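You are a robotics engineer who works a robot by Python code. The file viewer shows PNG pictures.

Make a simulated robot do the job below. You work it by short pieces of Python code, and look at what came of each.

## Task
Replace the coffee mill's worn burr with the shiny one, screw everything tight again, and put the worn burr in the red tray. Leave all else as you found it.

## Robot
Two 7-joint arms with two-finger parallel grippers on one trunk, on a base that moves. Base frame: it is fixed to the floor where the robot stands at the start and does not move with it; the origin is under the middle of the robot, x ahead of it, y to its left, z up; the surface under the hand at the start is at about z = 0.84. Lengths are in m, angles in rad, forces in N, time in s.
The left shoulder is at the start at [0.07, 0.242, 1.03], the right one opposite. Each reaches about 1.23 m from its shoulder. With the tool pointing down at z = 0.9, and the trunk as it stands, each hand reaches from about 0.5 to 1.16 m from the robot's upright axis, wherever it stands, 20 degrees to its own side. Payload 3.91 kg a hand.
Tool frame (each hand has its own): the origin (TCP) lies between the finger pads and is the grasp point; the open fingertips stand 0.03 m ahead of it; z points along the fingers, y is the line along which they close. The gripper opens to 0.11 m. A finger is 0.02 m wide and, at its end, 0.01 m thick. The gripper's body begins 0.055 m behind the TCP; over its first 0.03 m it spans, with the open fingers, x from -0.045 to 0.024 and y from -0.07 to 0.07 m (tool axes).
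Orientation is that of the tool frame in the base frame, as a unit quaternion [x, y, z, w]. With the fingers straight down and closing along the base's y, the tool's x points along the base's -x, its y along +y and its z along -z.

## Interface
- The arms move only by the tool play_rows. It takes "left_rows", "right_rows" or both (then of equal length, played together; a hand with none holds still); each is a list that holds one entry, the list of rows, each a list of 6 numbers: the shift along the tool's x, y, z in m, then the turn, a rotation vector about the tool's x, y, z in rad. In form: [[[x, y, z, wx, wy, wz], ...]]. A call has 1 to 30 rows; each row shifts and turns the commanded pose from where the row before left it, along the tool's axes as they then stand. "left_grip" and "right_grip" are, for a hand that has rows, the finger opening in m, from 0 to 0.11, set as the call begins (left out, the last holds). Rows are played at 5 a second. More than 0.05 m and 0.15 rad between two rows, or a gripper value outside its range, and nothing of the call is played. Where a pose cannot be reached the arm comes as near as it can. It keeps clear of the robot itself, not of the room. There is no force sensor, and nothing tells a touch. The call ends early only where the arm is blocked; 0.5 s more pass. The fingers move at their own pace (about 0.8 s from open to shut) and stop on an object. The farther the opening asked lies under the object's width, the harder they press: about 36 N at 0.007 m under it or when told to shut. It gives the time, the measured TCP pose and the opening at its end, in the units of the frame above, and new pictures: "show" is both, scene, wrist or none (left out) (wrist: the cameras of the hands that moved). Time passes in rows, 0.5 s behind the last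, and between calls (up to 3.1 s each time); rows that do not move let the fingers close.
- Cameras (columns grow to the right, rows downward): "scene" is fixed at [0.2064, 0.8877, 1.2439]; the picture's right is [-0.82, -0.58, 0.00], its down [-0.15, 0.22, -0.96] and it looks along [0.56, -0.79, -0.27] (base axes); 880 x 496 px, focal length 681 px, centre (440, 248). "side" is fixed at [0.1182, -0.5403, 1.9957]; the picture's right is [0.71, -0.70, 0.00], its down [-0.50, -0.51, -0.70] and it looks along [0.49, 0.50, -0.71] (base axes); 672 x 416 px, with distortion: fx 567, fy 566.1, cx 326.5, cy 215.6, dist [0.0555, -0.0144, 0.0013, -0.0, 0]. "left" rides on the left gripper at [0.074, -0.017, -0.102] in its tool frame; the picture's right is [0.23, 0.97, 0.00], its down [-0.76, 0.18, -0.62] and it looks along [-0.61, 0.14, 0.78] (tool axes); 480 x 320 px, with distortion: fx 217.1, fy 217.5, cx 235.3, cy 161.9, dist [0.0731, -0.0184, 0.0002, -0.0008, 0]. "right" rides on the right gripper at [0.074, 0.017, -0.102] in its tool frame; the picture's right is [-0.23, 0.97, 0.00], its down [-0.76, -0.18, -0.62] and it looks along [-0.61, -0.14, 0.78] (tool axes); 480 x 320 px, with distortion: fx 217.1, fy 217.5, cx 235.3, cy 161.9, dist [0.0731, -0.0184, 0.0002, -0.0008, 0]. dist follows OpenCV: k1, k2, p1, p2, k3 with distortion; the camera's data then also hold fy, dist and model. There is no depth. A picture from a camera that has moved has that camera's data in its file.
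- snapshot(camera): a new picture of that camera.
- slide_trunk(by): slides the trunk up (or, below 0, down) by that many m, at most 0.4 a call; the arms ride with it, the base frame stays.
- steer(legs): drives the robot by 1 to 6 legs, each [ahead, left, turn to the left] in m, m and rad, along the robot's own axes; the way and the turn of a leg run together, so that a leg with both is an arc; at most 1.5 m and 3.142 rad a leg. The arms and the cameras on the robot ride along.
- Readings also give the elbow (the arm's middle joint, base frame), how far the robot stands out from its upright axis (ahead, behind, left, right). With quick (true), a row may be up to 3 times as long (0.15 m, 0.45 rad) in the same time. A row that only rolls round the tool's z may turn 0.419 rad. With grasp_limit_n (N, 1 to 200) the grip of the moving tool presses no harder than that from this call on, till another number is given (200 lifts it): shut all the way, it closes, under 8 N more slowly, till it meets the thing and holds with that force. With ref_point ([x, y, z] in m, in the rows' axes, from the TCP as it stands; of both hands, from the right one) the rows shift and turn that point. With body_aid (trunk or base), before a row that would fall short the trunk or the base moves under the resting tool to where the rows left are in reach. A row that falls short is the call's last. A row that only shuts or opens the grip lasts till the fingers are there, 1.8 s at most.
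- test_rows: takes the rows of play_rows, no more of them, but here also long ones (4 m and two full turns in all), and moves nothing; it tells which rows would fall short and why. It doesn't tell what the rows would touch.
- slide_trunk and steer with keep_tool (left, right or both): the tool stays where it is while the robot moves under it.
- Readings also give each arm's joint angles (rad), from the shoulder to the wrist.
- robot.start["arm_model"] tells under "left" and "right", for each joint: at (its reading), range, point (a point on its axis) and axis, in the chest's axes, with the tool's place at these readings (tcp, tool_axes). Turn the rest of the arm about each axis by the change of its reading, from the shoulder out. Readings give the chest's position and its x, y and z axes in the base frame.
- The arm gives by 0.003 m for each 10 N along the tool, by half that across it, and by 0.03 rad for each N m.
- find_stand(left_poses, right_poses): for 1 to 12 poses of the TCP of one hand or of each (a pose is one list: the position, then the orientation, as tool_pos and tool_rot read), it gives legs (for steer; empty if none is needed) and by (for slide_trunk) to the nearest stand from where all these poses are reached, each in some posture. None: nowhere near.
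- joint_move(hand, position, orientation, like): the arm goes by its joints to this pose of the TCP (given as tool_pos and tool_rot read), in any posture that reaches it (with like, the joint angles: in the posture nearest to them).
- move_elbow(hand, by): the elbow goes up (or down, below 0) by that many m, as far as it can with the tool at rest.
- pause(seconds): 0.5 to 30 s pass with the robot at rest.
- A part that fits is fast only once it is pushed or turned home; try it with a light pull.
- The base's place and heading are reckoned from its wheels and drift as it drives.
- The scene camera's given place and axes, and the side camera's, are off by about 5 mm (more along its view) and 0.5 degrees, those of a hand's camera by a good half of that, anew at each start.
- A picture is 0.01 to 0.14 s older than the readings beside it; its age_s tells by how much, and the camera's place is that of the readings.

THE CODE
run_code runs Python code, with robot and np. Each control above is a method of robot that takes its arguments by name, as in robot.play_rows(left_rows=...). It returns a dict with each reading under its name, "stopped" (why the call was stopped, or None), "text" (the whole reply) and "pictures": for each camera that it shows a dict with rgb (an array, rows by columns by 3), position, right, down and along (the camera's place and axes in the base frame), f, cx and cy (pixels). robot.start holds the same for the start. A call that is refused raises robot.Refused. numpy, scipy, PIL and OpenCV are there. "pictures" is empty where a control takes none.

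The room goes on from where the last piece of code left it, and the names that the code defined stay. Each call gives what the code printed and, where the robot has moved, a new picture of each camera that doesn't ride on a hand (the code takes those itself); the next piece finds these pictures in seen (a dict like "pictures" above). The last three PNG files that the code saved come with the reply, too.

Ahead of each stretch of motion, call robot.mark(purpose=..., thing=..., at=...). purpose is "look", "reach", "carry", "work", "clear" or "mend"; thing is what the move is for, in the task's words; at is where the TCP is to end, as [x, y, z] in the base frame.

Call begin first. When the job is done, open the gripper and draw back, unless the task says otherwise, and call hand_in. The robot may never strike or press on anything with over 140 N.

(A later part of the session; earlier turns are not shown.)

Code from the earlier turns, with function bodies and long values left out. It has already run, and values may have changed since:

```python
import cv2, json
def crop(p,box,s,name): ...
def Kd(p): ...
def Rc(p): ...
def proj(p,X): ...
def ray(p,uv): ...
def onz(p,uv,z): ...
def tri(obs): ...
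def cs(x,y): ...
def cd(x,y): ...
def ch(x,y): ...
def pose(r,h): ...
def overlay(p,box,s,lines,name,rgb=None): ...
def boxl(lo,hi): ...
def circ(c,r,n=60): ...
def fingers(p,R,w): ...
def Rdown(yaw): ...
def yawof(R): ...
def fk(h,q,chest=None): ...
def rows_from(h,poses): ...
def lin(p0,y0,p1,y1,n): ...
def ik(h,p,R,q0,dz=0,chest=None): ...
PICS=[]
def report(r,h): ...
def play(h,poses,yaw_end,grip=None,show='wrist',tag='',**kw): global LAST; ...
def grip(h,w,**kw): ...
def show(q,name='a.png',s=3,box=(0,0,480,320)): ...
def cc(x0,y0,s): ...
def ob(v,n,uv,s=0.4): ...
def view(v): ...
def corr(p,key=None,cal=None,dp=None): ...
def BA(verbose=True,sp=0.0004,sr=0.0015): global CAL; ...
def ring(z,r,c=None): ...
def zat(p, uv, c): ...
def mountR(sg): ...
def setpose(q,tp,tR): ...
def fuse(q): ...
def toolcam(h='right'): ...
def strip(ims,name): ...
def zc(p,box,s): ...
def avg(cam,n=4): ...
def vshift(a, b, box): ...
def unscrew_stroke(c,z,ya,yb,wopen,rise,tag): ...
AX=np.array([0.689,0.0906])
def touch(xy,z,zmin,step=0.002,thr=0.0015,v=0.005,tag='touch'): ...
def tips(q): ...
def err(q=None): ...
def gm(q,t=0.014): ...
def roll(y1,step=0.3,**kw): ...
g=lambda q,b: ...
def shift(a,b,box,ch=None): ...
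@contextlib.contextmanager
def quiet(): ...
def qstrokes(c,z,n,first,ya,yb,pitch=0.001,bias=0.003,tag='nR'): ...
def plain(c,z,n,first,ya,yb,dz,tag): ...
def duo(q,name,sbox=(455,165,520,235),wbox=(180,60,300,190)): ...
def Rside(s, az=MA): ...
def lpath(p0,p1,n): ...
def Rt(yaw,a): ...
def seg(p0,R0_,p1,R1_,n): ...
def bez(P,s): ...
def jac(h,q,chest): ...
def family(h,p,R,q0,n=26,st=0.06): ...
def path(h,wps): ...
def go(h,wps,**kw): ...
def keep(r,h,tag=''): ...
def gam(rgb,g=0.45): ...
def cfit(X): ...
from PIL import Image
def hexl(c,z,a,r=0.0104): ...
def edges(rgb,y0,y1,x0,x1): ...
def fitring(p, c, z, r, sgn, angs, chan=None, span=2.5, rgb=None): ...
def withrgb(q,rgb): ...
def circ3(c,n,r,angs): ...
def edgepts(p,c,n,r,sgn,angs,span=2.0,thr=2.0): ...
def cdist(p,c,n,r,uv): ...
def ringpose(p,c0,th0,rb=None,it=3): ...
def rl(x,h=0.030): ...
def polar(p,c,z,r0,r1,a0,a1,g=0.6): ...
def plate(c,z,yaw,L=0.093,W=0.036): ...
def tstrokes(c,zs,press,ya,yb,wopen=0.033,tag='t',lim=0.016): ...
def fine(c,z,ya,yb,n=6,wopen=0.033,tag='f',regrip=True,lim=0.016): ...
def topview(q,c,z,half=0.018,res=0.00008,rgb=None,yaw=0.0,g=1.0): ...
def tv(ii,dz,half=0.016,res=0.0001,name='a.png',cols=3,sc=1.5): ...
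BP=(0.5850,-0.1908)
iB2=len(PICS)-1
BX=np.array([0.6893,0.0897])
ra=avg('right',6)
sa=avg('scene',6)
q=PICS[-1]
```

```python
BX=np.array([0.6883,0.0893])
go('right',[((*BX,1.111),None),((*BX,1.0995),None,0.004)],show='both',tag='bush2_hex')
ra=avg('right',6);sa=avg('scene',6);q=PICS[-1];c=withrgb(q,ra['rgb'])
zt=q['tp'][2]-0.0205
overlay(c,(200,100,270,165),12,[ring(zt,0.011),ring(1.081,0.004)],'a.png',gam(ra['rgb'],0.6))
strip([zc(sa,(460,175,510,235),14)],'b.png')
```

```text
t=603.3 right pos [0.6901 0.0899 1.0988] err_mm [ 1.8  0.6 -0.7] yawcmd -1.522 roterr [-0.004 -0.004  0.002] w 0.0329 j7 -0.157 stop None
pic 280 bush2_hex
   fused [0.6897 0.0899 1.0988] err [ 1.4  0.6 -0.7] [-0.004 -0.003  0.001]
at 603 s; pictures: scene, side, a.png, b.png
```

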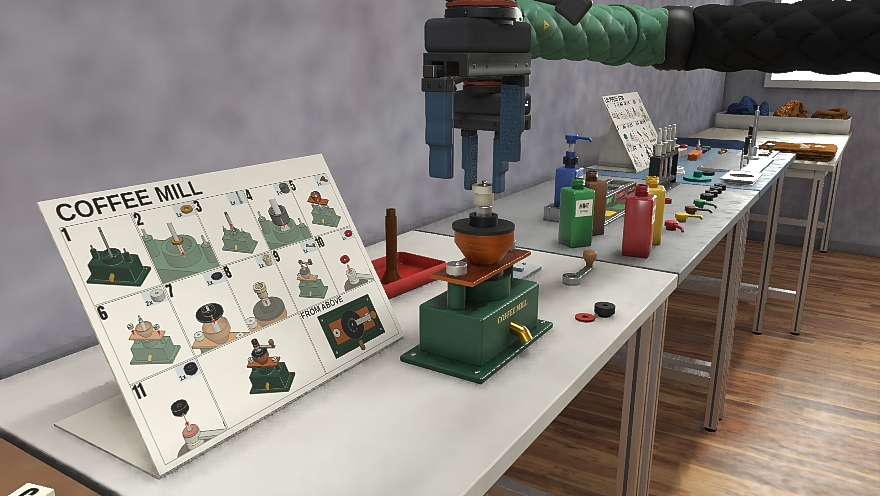

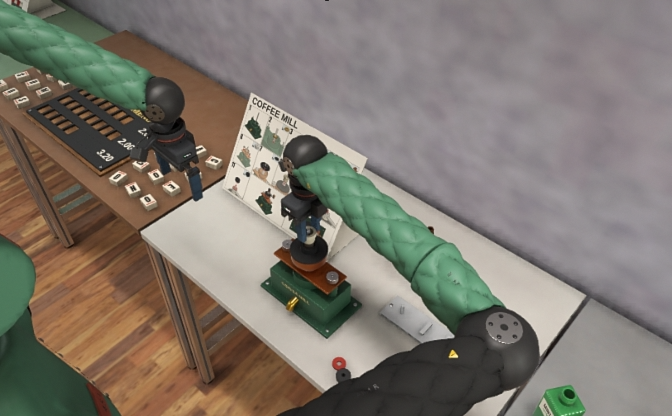

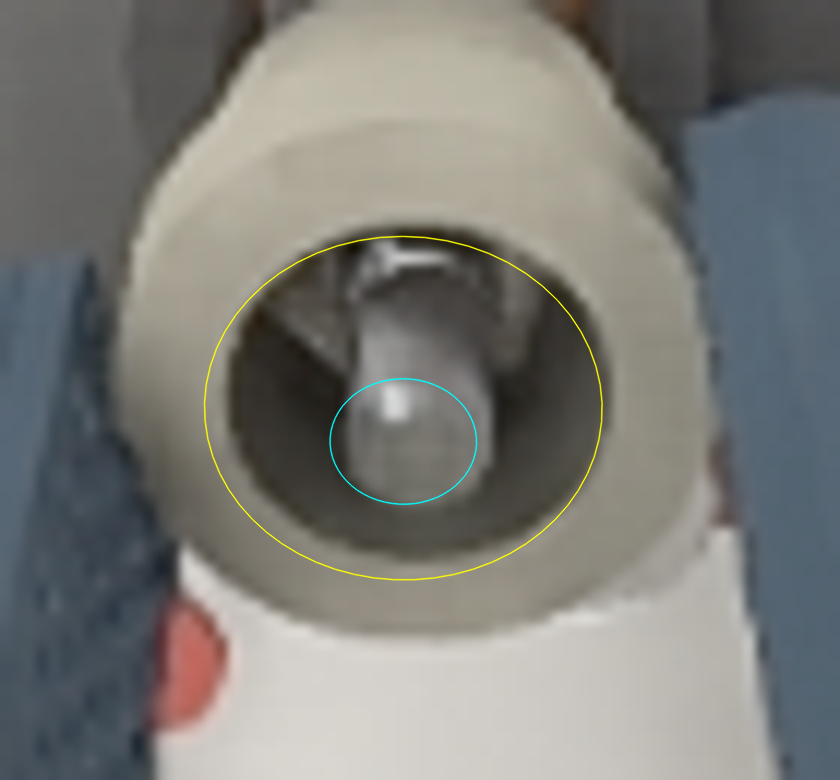

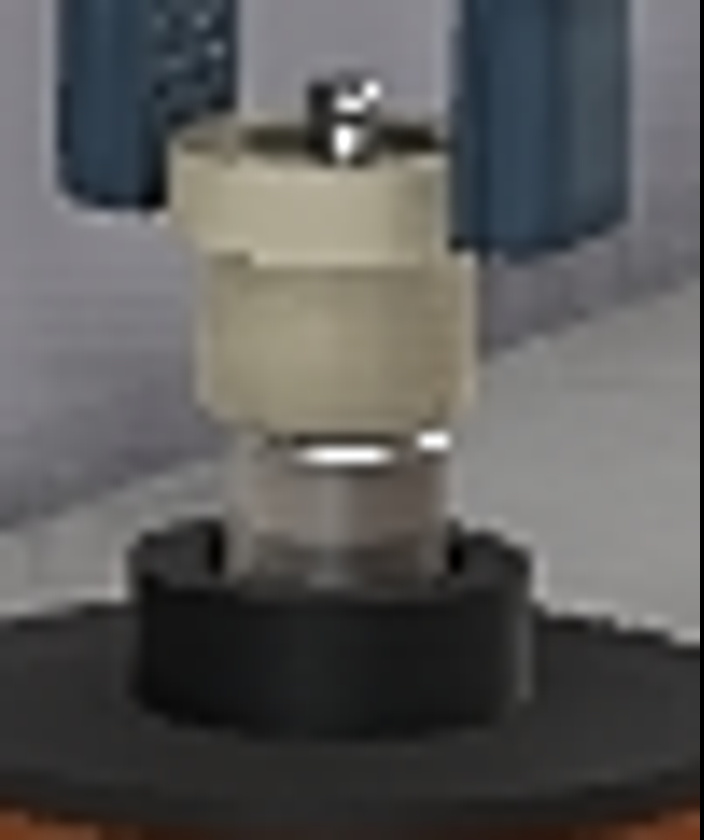

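```python
go('right',[((*BX,1.0925),None,0.002)],show='both',tag='bush2_in1')
ra=avg('right',6);sa=avg('scene',6);q=PICS[-1];c=withrgb(q,ra['rgb'])
overlay(c,(200,100,270,165),12,[ring(q['tp'][2]-0.0215,0.0107),ring(1.081,0.004)],'a.png',gam(ra['rgb'],0.6))
strip([zc(sa,(460,175,510,235),14)],'b.png')
```

```text
t=604.6 right pos [0.6893 0.0903 1.0932] err_mm [1.  1.  0.7] yawcmd -1.522 roterr [-0.004 -0.004  0.002] w 0.0329 j7 -0.157 stop None
pic 281 bush2_in1
   fused [0.689  0.09   1.0931] err [0.7 0.7 0.6] [-0.004 -0.004  0.002]
at 605 s; pictures: scene, side, a.png, b.png
```

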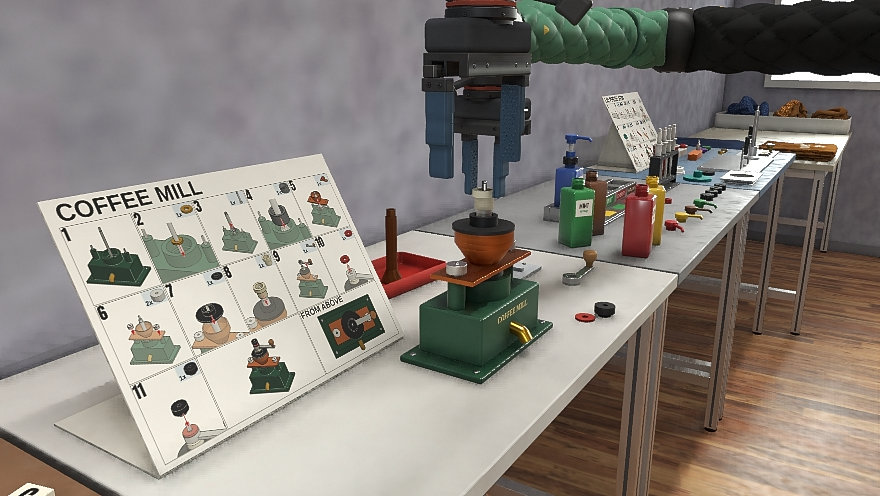

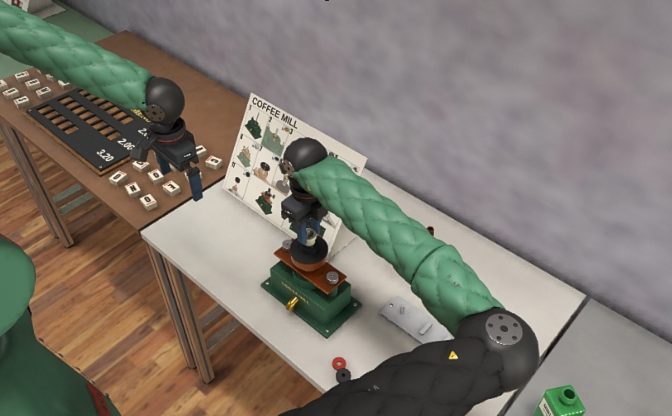

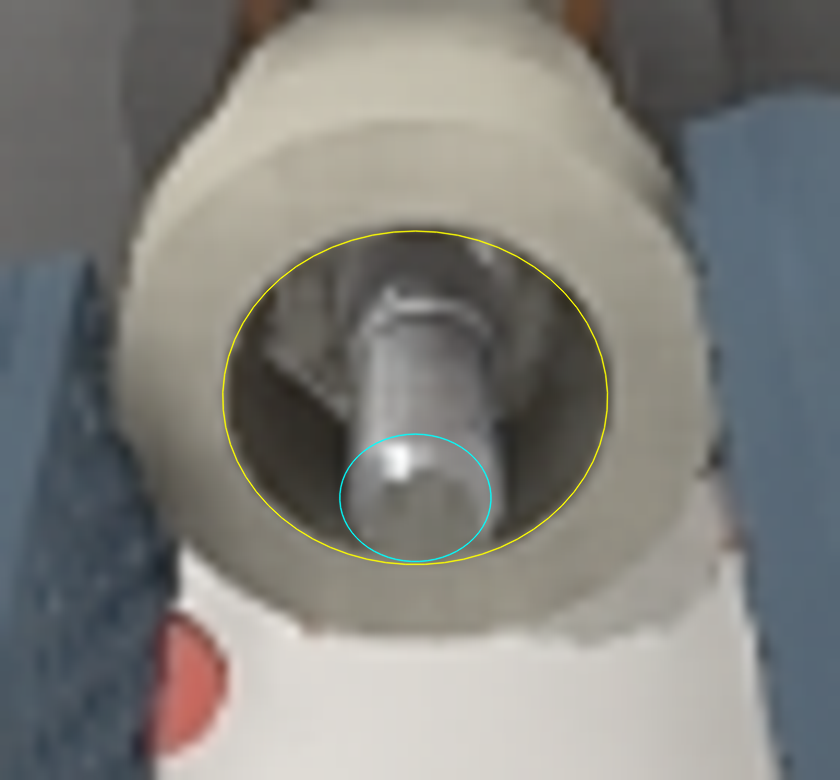

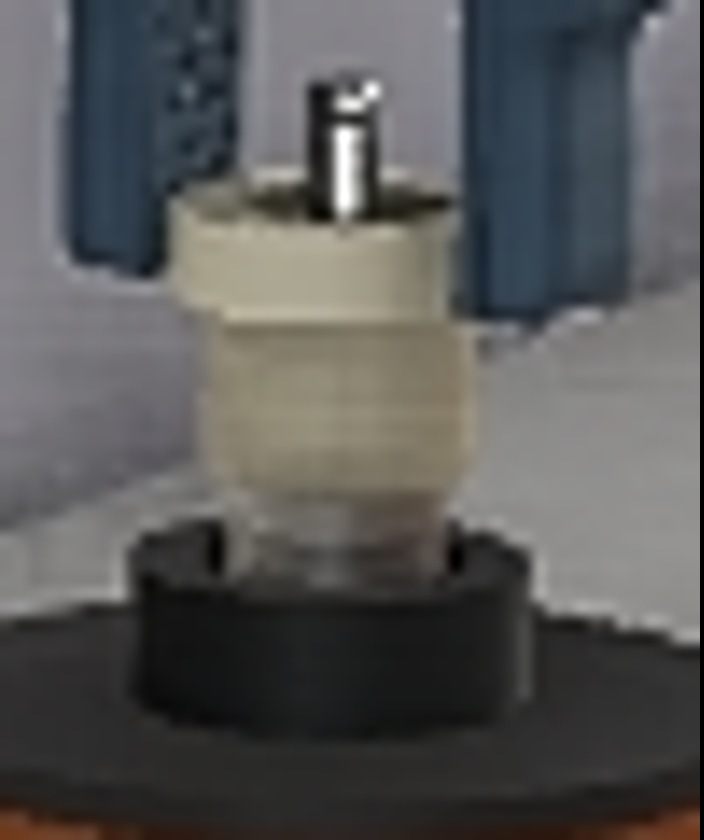

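```python
BX=np.array([0.6890,0.0894])
go('right',[((*BX,1.0795),None,0.003)],show='both',tag='bush2_in2')
if err()[2]<0.0016:
    go('right',[((*BX,1.0638),None,0.004)],show='both',tag='bush2_seat')
sa=avg('scene',6)
strip([zc(p,(460,175,510,235),13) for p in (sa,PICS[35]['scene'])],'b.png')
strip([zc(p,(185,80,290,200),6) for p in (PICS[-1],PICS[35])],'a.png')
```

```text
t=605.9 right pos [0.6875 0.0893 1.0788] err_mm [-1.5 -0.1 -0.7] yawcmd -1.522 roterr [-0.004 -0.004  0.002] w 0.0329 j7 -0.157 stop None
pic 282 bush2_in2
   fused [0.6879 0.0897 1.0789] err [-1.1  0.3 -0.6] [-0.004 -0.004  0.002]
t=607.1 right pos [0.6881 0.0896 1.0647] err_mm [-0.9  0.2  0.9] yawcmd -1.522 roterr [-0.004 -0.002  0.002] w 0.0329 j7 -0.159 stop None
pic 283 bush2_seat
   fused [0.6883 0.0899 1.0655] err [-0.7  0.5  1.7] [-0.005 -0.003  0.002]
at 607 s; pictures: scene, side, b.png, a.png
```

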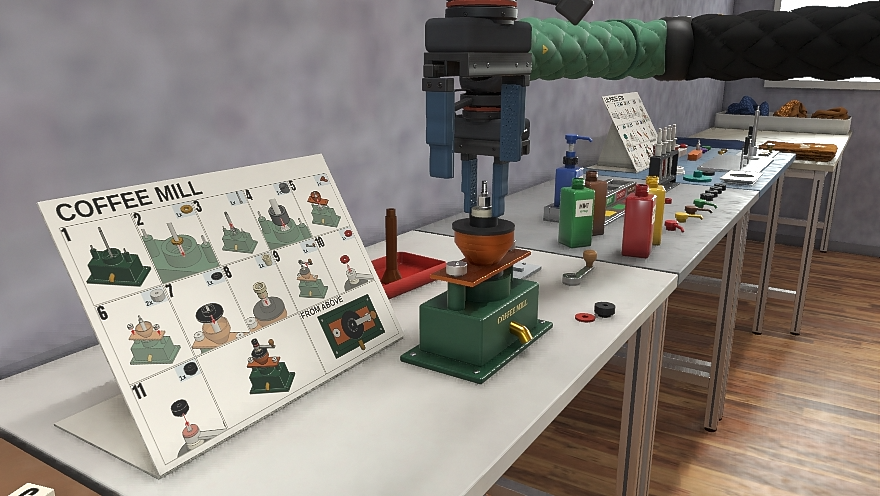

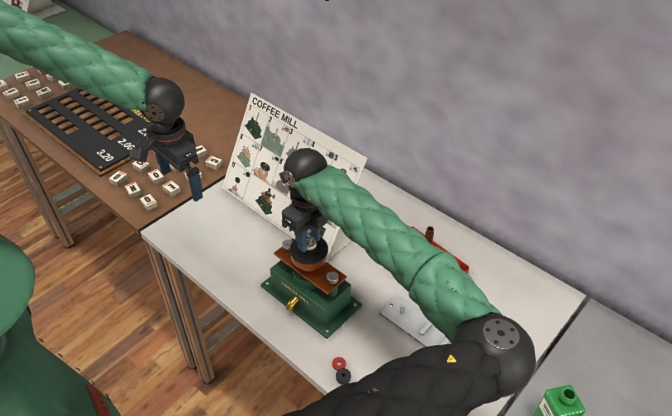

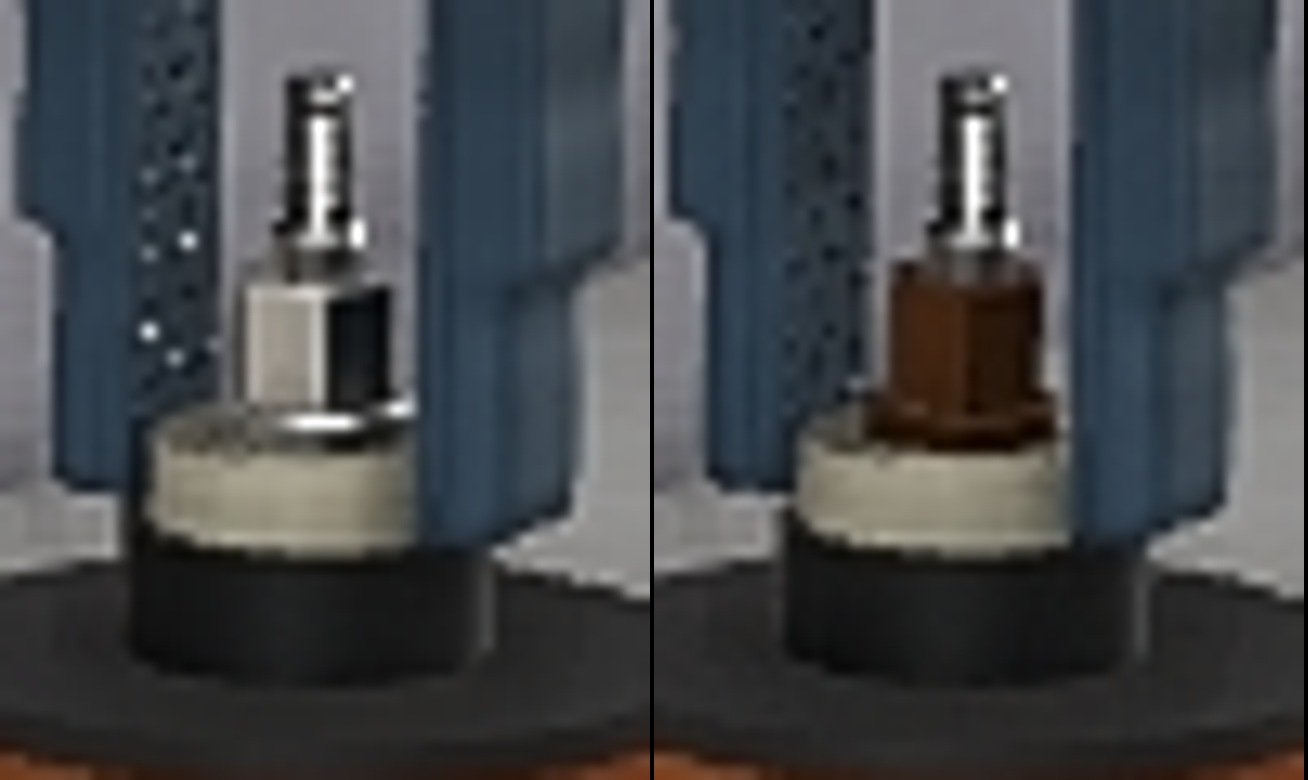

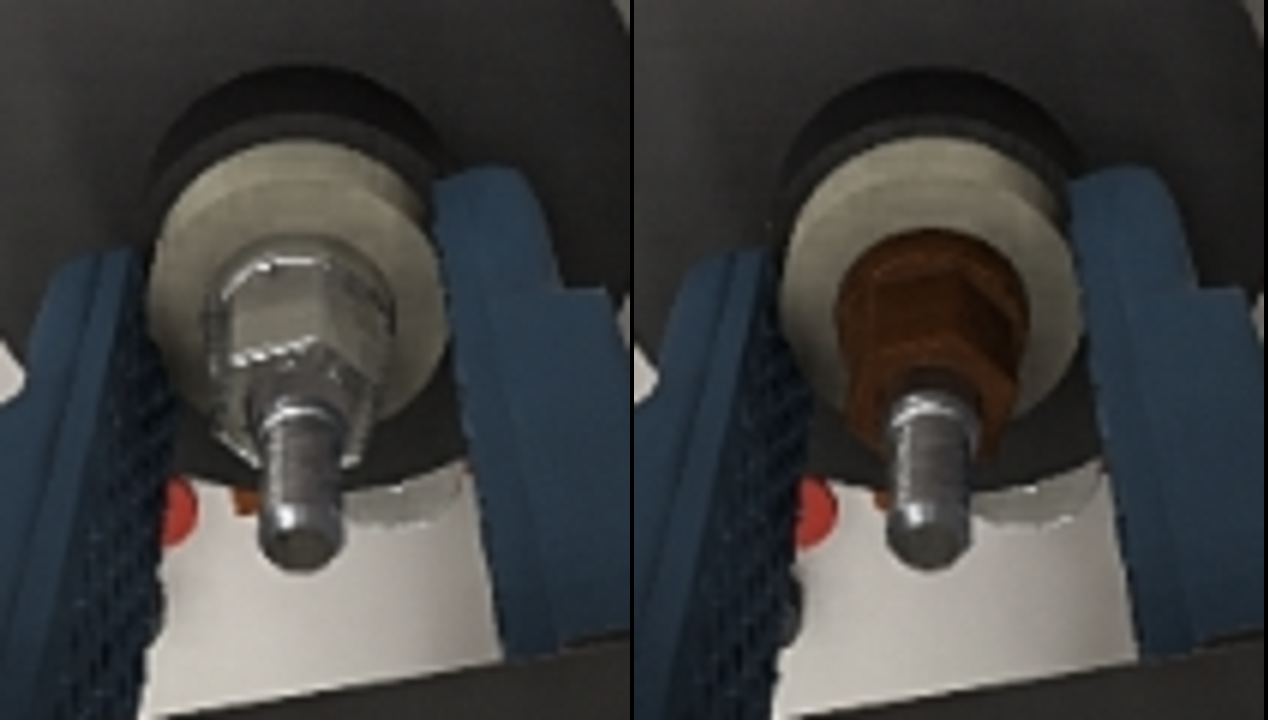

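```python
for i in range(25,34):
    q=PICS[i];print(i,q.get('tag'),q['tp'],q['cmd'][0],round(q['cmd'][1],3),np.round((q['tR']*Rdown(q['cmd'][1]).inv()).as_rotvec(),3),q['w'])
robot.mark(purpose='clear',thing='bushing',at=[0.689,0.055,1.10])
grip('right',0.048,show='both',tag='bush2_open')
go('right',[((0.689,0.0897,1.088),None,0.012),((0.689,0.06,1.10),None,0.02)],show='both',tag='bush2_left')
def hexview(q,z=1.0605,angs=(3,),c=None,rgb=None,half=0.014,res=0.00006,r=0.0092,g=0.7):
    c=AX if c is None else c
    im=topview(q,c,z,half,res,rgb,g=g).copy();h=im.shape[0]/2
    for k,a in enumerate(angs):
        t=np.radians(a+60*np.arange(7));P=np.c_[h-r*np.sin(t)/res,h-r*np.cos(t)/res]
        cv2.polylines(im,[np.round(P*16).astype(np.int32)],False,[(255,255,0),(0,255,255),(255,0,255)][k],1,cv2.LINE_AA,4)
    return im
ra=avg('right',8)
Image.fromarray(np.vstack([np.hstack([hexview(PICS[i]) for i in (178,274,275)]),np.hstack([hexview(PICS[283]),hexview(PICS[284]),hexview(PICS[-1],rgb=ra['rgb'])])])).save('a.png')
```

```text
25 touch [ 0.585  -0.1846  0.8704] [ 0.585  -0.185   0.8705] -1.522 [ 0.002 -0.    -0.001] 0.0007
26 crank_above [0.6894 0.0891 1.1174] [0.6897 0.0899 1.115 ] -1.522 [-0.001  0.001 -0.   ] 0.0475
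27 crank_pre [0.6905 0.0899 1.0819] [0.6895 0.09   1.079 ] -1.522 [-0.001  0.    -0.   ] 0.0475
28 crank_grip [0.6902 0.0904 1.0816] [0.6895 0.09   1.079 ] -1.522 [-0.     0.001 -0.   ] 0.0333
29 crank_lift [0.6898 0.0902 1.1   ] [0.6895 0.0902 1.1   ] -1.522 [ 0.001 -0.    -0.001] 0.0333
30 crank_hover [ 0.7001 -0.2443  0.8897] [ 0.7   -0.245  0.892] -1.522 [ 0.004 -0.    -0.001] 0.0333
31 crank_down [ 0.6993 -0.2456  0.8738] [ 0.7   -0.245  0.873] -1.522 [-0.007 -0.002 -0.002] 0.0333
32 crank_released [ 0.699  -0.2457  0.8729] [ 0.7   -0.245  0.873] -1.522 [-0.001  0.004 -0.001] 0.0482
33 bush_above [0.6889 0.0909 1.1036] [0.689  0.0906 1.105 ] -1.522 [-0.001  0.004 -0.   ] 0.0482
t=607.9 right pos [0.6894 0.09   1.0638] err_mm [0.4 0.6 0. ] yawcmd -1.522 roterr [-0.007  0.001  0.001] w 0.048 j7 -0.157 stop None
pic 284 bush2_open
   fused [0.6893 0.0903 1.0641] err [0.3 0.9 0.3] [-0.008 -0.     0.001]
t=609.4 right pos [0.6898 0.0617 1.1004] err_mm [0.8 1.7 0.4] yawcmd -1.522 roterr [-0.006 -0.003  0.002] w 0.048 j7 -0.178 stop None
pic 285 bush2_left
   fused [0.6893 0.0623 1.1008] err [0.3 2.3 0.8] [-0.005 -0.003  0.002]
at 609 s; pictures: scene, side, a.png
```

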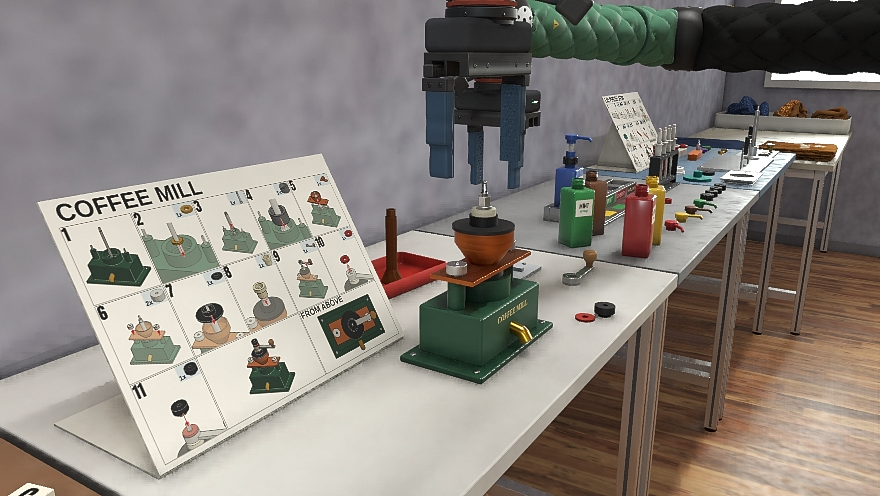

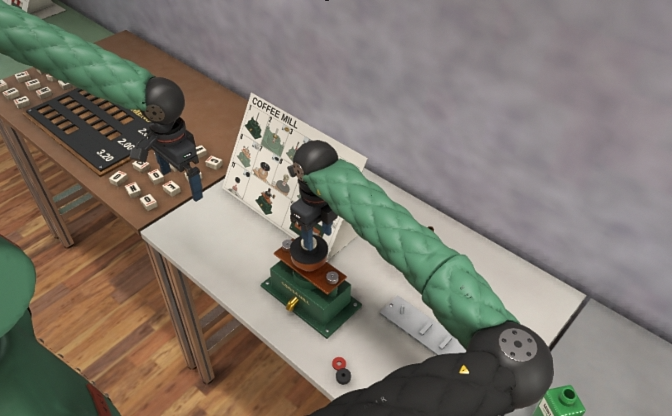

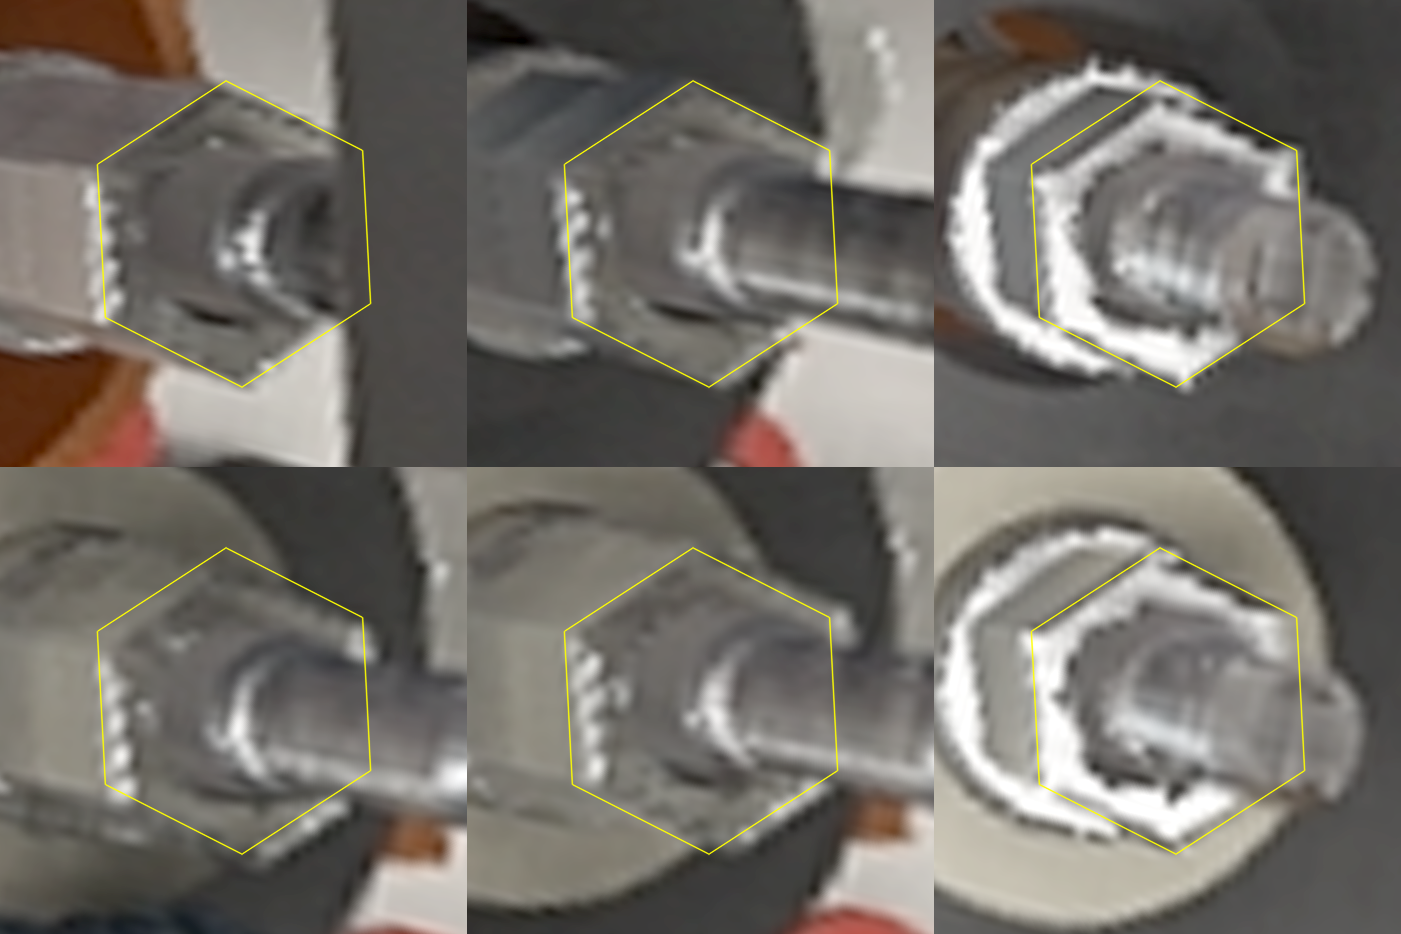

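```python
robot.mark(purpose='reach',thing='crank',at=[0.699,-0.2457,0.874])
go('right',[((0.692,0.0,1.10),None),((0.698,-0.15,1.04),None),((0.6992,-0.24,0.96),None),((0.6992,-0.2462,0.90),None,0.02)],show='both',tag='crank2_hover')
q=PICS[-1];overlay(corr(q),(180,70,300,210),6,[ring(0.854,0.0167,(0.6992,-0.2457)),hexl((0.6992,-0.2457),0.854,3,0.0098)]+tips(q),'a.png')
strip([zc(PICS[i],(185,80,290,200),3.7) for i in (28,29,31,32)],'b.png')
strip([zc(PICS[29]['scene'],(455,140,565,215),7),zc(PICS[280]['scene'],(550,240,610,295),10)],'c.png')
```

```text
t=612.9 right pos [ 0.6986 -0.2458  0.9007] err_mm [-0.6  0.4  0.7] yawcmd -1.522 roterr [-0.006 -0.003  0.002] w 0.048 j7 -0.564 stop None
pic 286 crank2_hover
   fused [ 0.6987 -0.2461  0.9017] err [-0.5  0.1  1.7] [-0.005 -0.002  0.002]
at 613 s; pictures: scene, side, a.png, b.png, c.png
```

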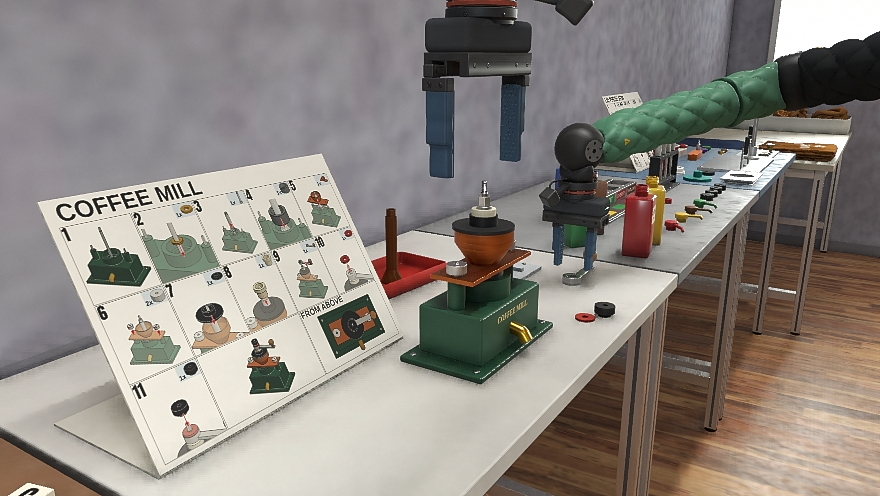

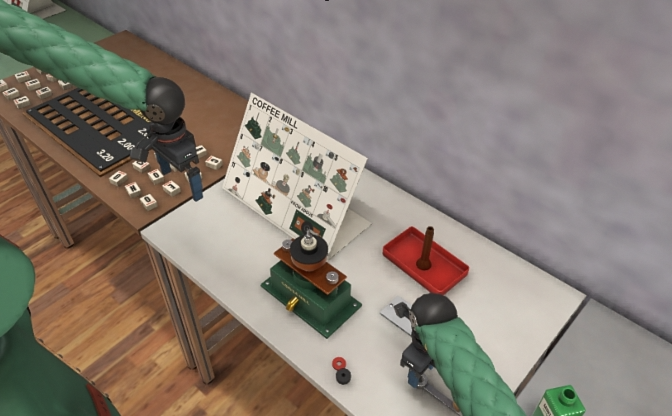

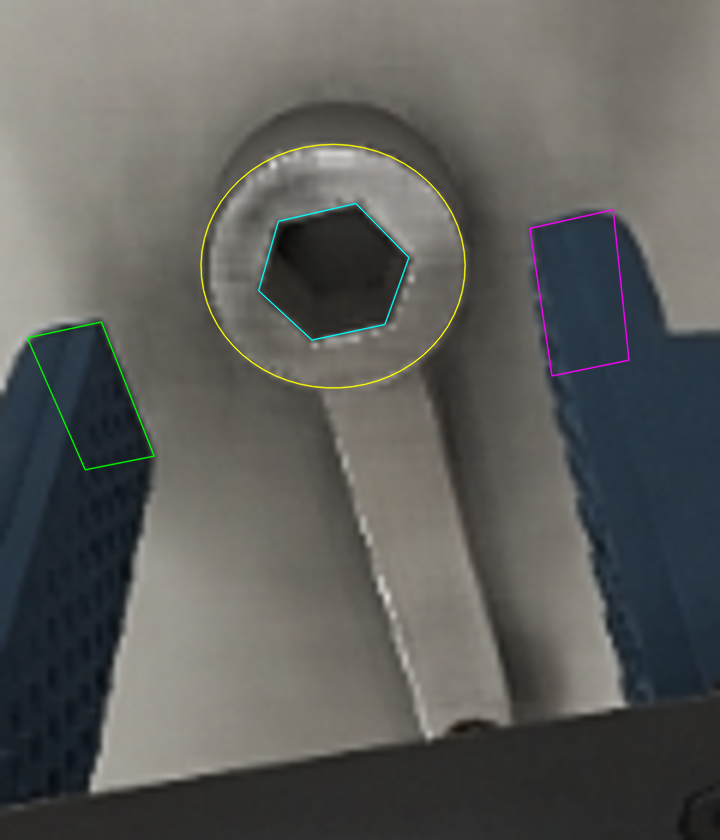

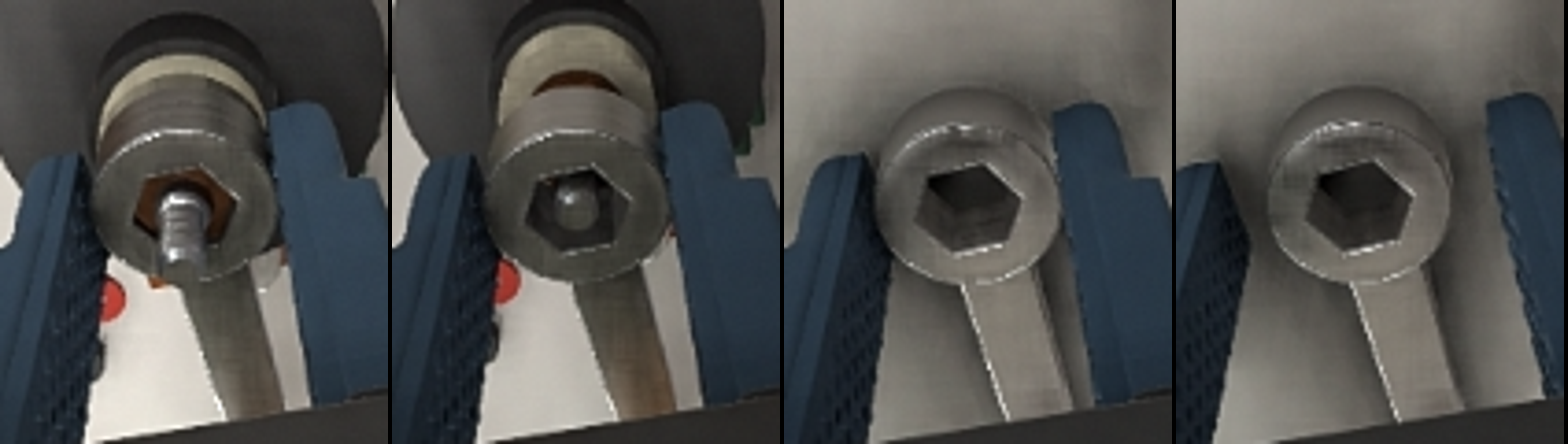

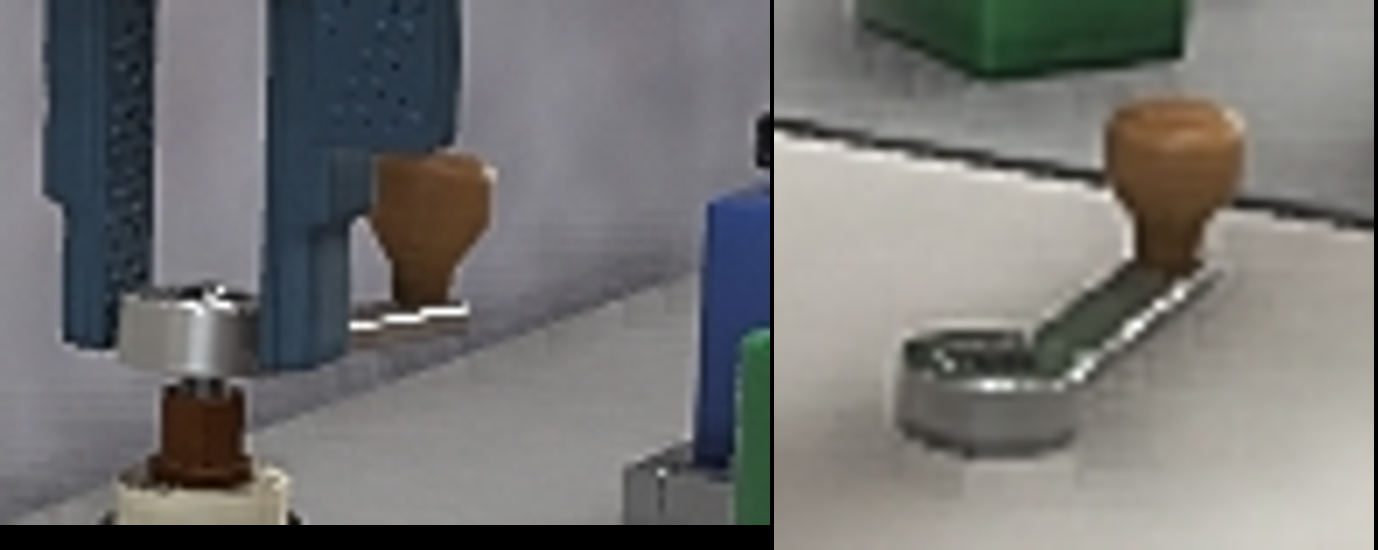

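```python
CP=(0.6995,-0.2461)
go('right',[((*CP,0.8738),None,0.01)],show=None)
grip('right',0.0,show='both',tag='crank2_grip');iC2=len(PICS)-1
robot.mark(purpose='carry',thing='crank onto the hex',at=[0.689,0.0906,1.081])
go('right',[((*CP,0.89),None,0.008),((0.699,-0.24,0.96),None,0.025)],show='both',tag='crank2_lift')
strip([zc(PICS[i],(185,80,290,200),4.8) for i in (iC2,-1,29)],'b.png')
crop(avg('scene',4),(540,190,630,260),14,'a.png')
```

```text
t=614.1 right pos [ 0.6996 -0.247   0.8753] err_mm [ 0.1 -0.9  1.5] yawcmd -1.522 roterr [-0.006 -0.     0.002] w 0.048 j7 -0.569 stop None
t=615.2 right pos [ 0.7003 -0.2456  0.8743] err_mm [0.8 0.5 0.5] yawcmd -1.522 roterr [-0.006  0.003  0.002] w 0.0329 j7 -0.571 stop None
pic 287 crank2_grip
   fused [ 0.7005 -0.2456  0.8751] err [1.  0.5 1.3] [-0.007  0.002  0.002]
t=617.3 right pos [ 0.6977 -0.24    0.9594] err_mm [-1.3  0.  -0.6] yawcmd -1.522 roterr [-0.004  0.001  0.004] w 0.0329 j7 -0.553 stop None
pic 288 crank2_lift
   fused [ 0.6981 -0.2395  0.9601] err [-0.9  0.5  0.1] [-0.004  0.001  0.002]
at 617 s; pictures: scene, side, b.png, a.png
```

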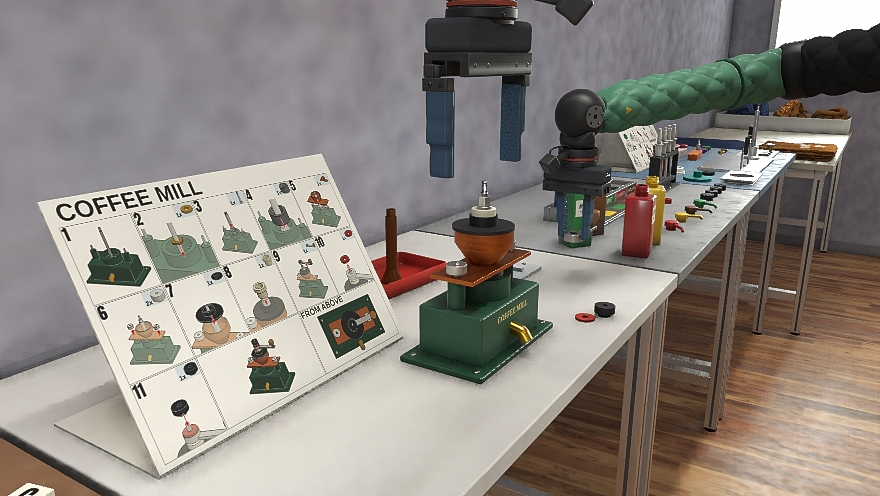

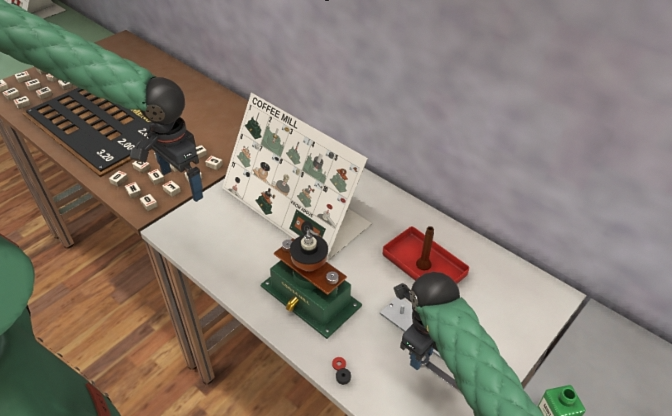

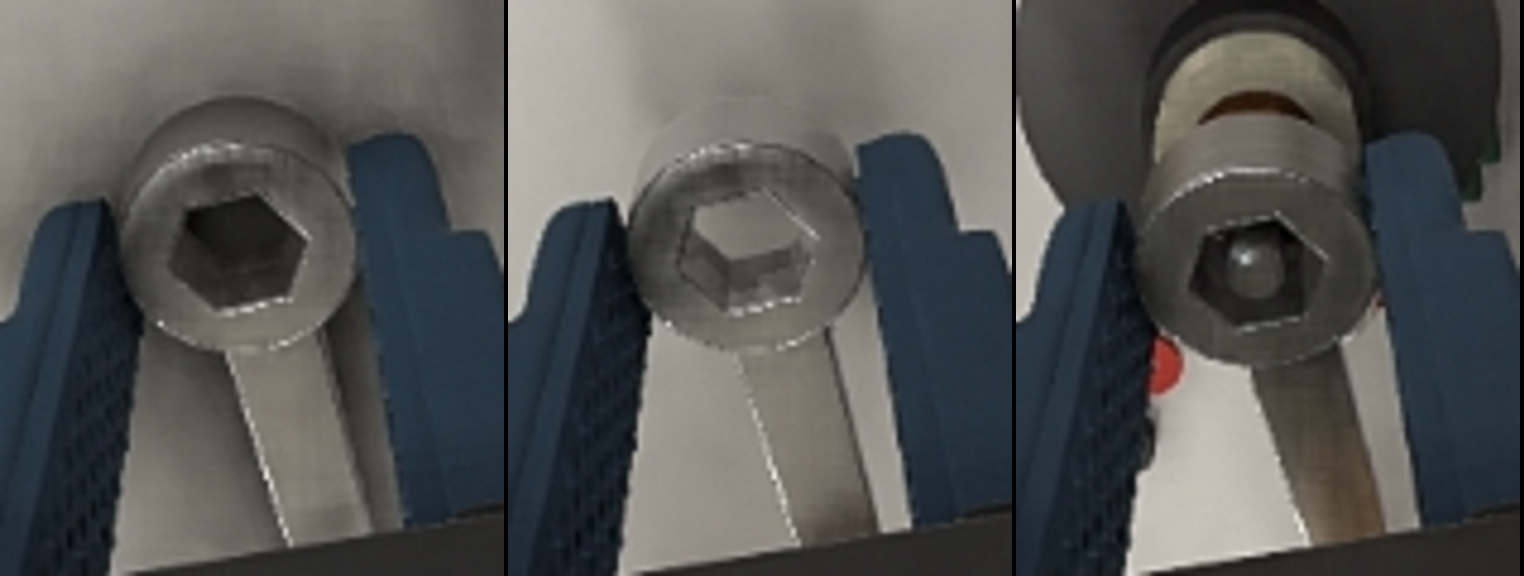

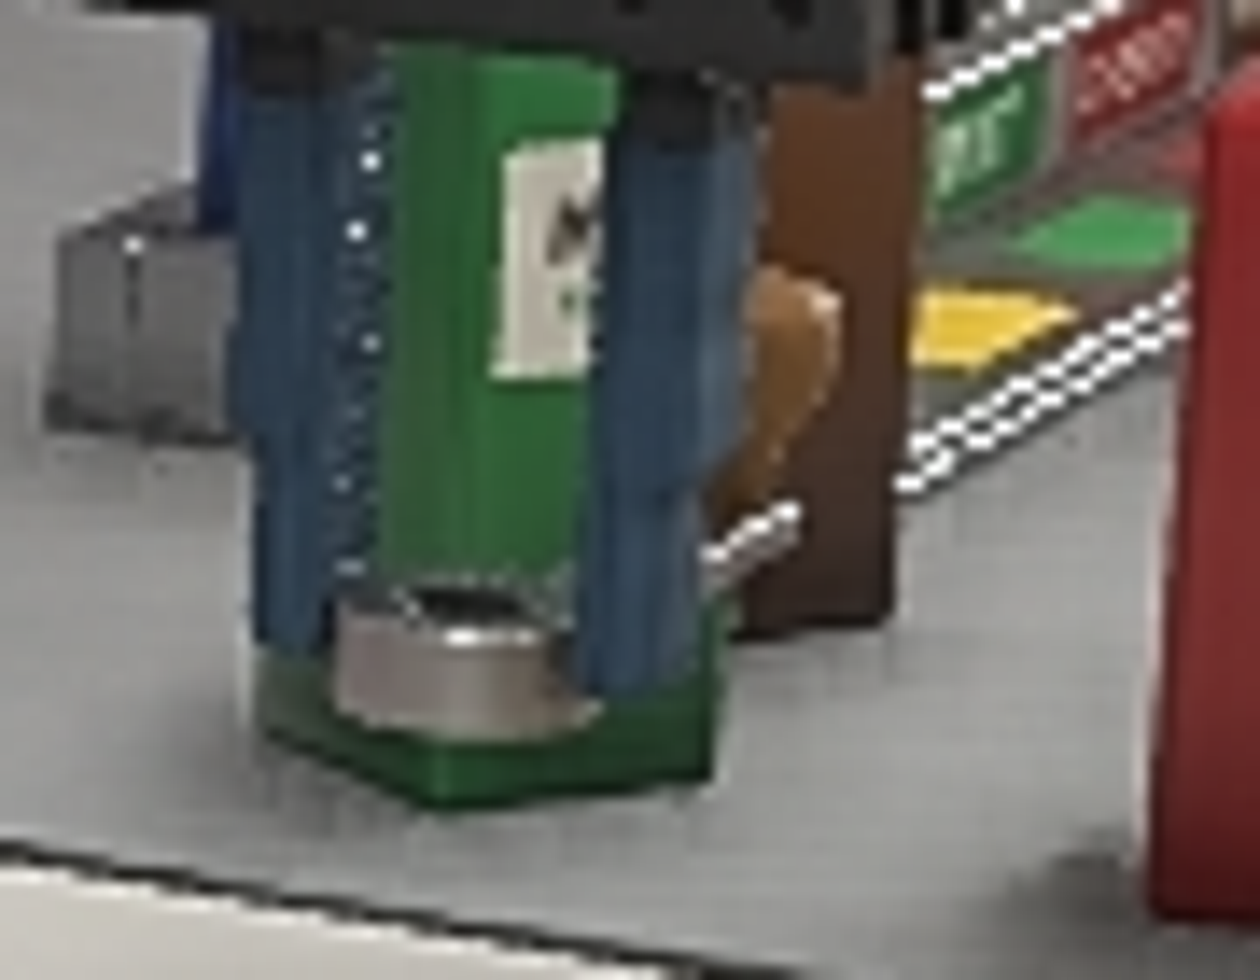

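```python
q=PICS[-1];c=corr(q)
f=cc(185,80,4.8)
V=[(185,200),(257,192),(307,238),(292,298),(218,315),(168,267)]
P=np.array([onz(corr(PICS[iC2]),f(*v),0.854) for v in V]);cen=P.mean(0);print(cen,cen-PICS[iC2]['tp'],np.degrees(np.arctan2(*(P-cen)[:,1::-1].T))%60,np.linalg.norm(P-cen,axis=1))
off=(cen-PICS[iC2]['tp'])[:2]
YC=-1.462
CX=AX-off+[0,-0.0008];print(CX)
go('right',[((0.696,-0.15,1.06),-1.51),((0.691,0.0,1.133),-1.475),((*CX,1.135),YC,0.025),((*CX,1.118),None,0.01),((*CX,1.0995),None,0.005)],show='both',tag='crank2_over')
ra=avg('right',6);sa=avg('scene',6);q=PICS[-1];c=withrgb(q,ra['rgb'])
strip([overlay(c,(195,85,280,185),8,[hexl(AX,q['tp'][2]-0.021,6.5,0.0098),ring(1.081,0.004)],None,gam(ra['rgb'],0.7)),zc(PICS[288],(195,85,280,185),8)],'a.png')
strip([zc(p,(460,155,535,220),10) for p in (sa,PICS[29]['scene'])],'b.png')
```

```text
[ 0.7005 -0.244   0.854 ] [ 0.      0.0016 -0.0211] [0.191  4.2074 3.7792 5.7159 3.7021 2.3828] [0.0108 0.0097 0.0098 0.0107 0.0107 0.01  ]
[0.689  0.0882]
t=622.0 right pos [0.6885 0.0893 1.0996] err_mm [-0.5  1.1  0.1] yawcmd -1.462 roterr [-0.002  0.004 -0.007] w 0.0329 j7 -0.213 stop None
pic 289 crank2_over
   fused [0.6886 0.0891 1.0997] err [-0.4  0.9  0.2] [-0.001  0.003 -0.006]
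at 622 s; pictures: scene, side, a.png, b.png
```

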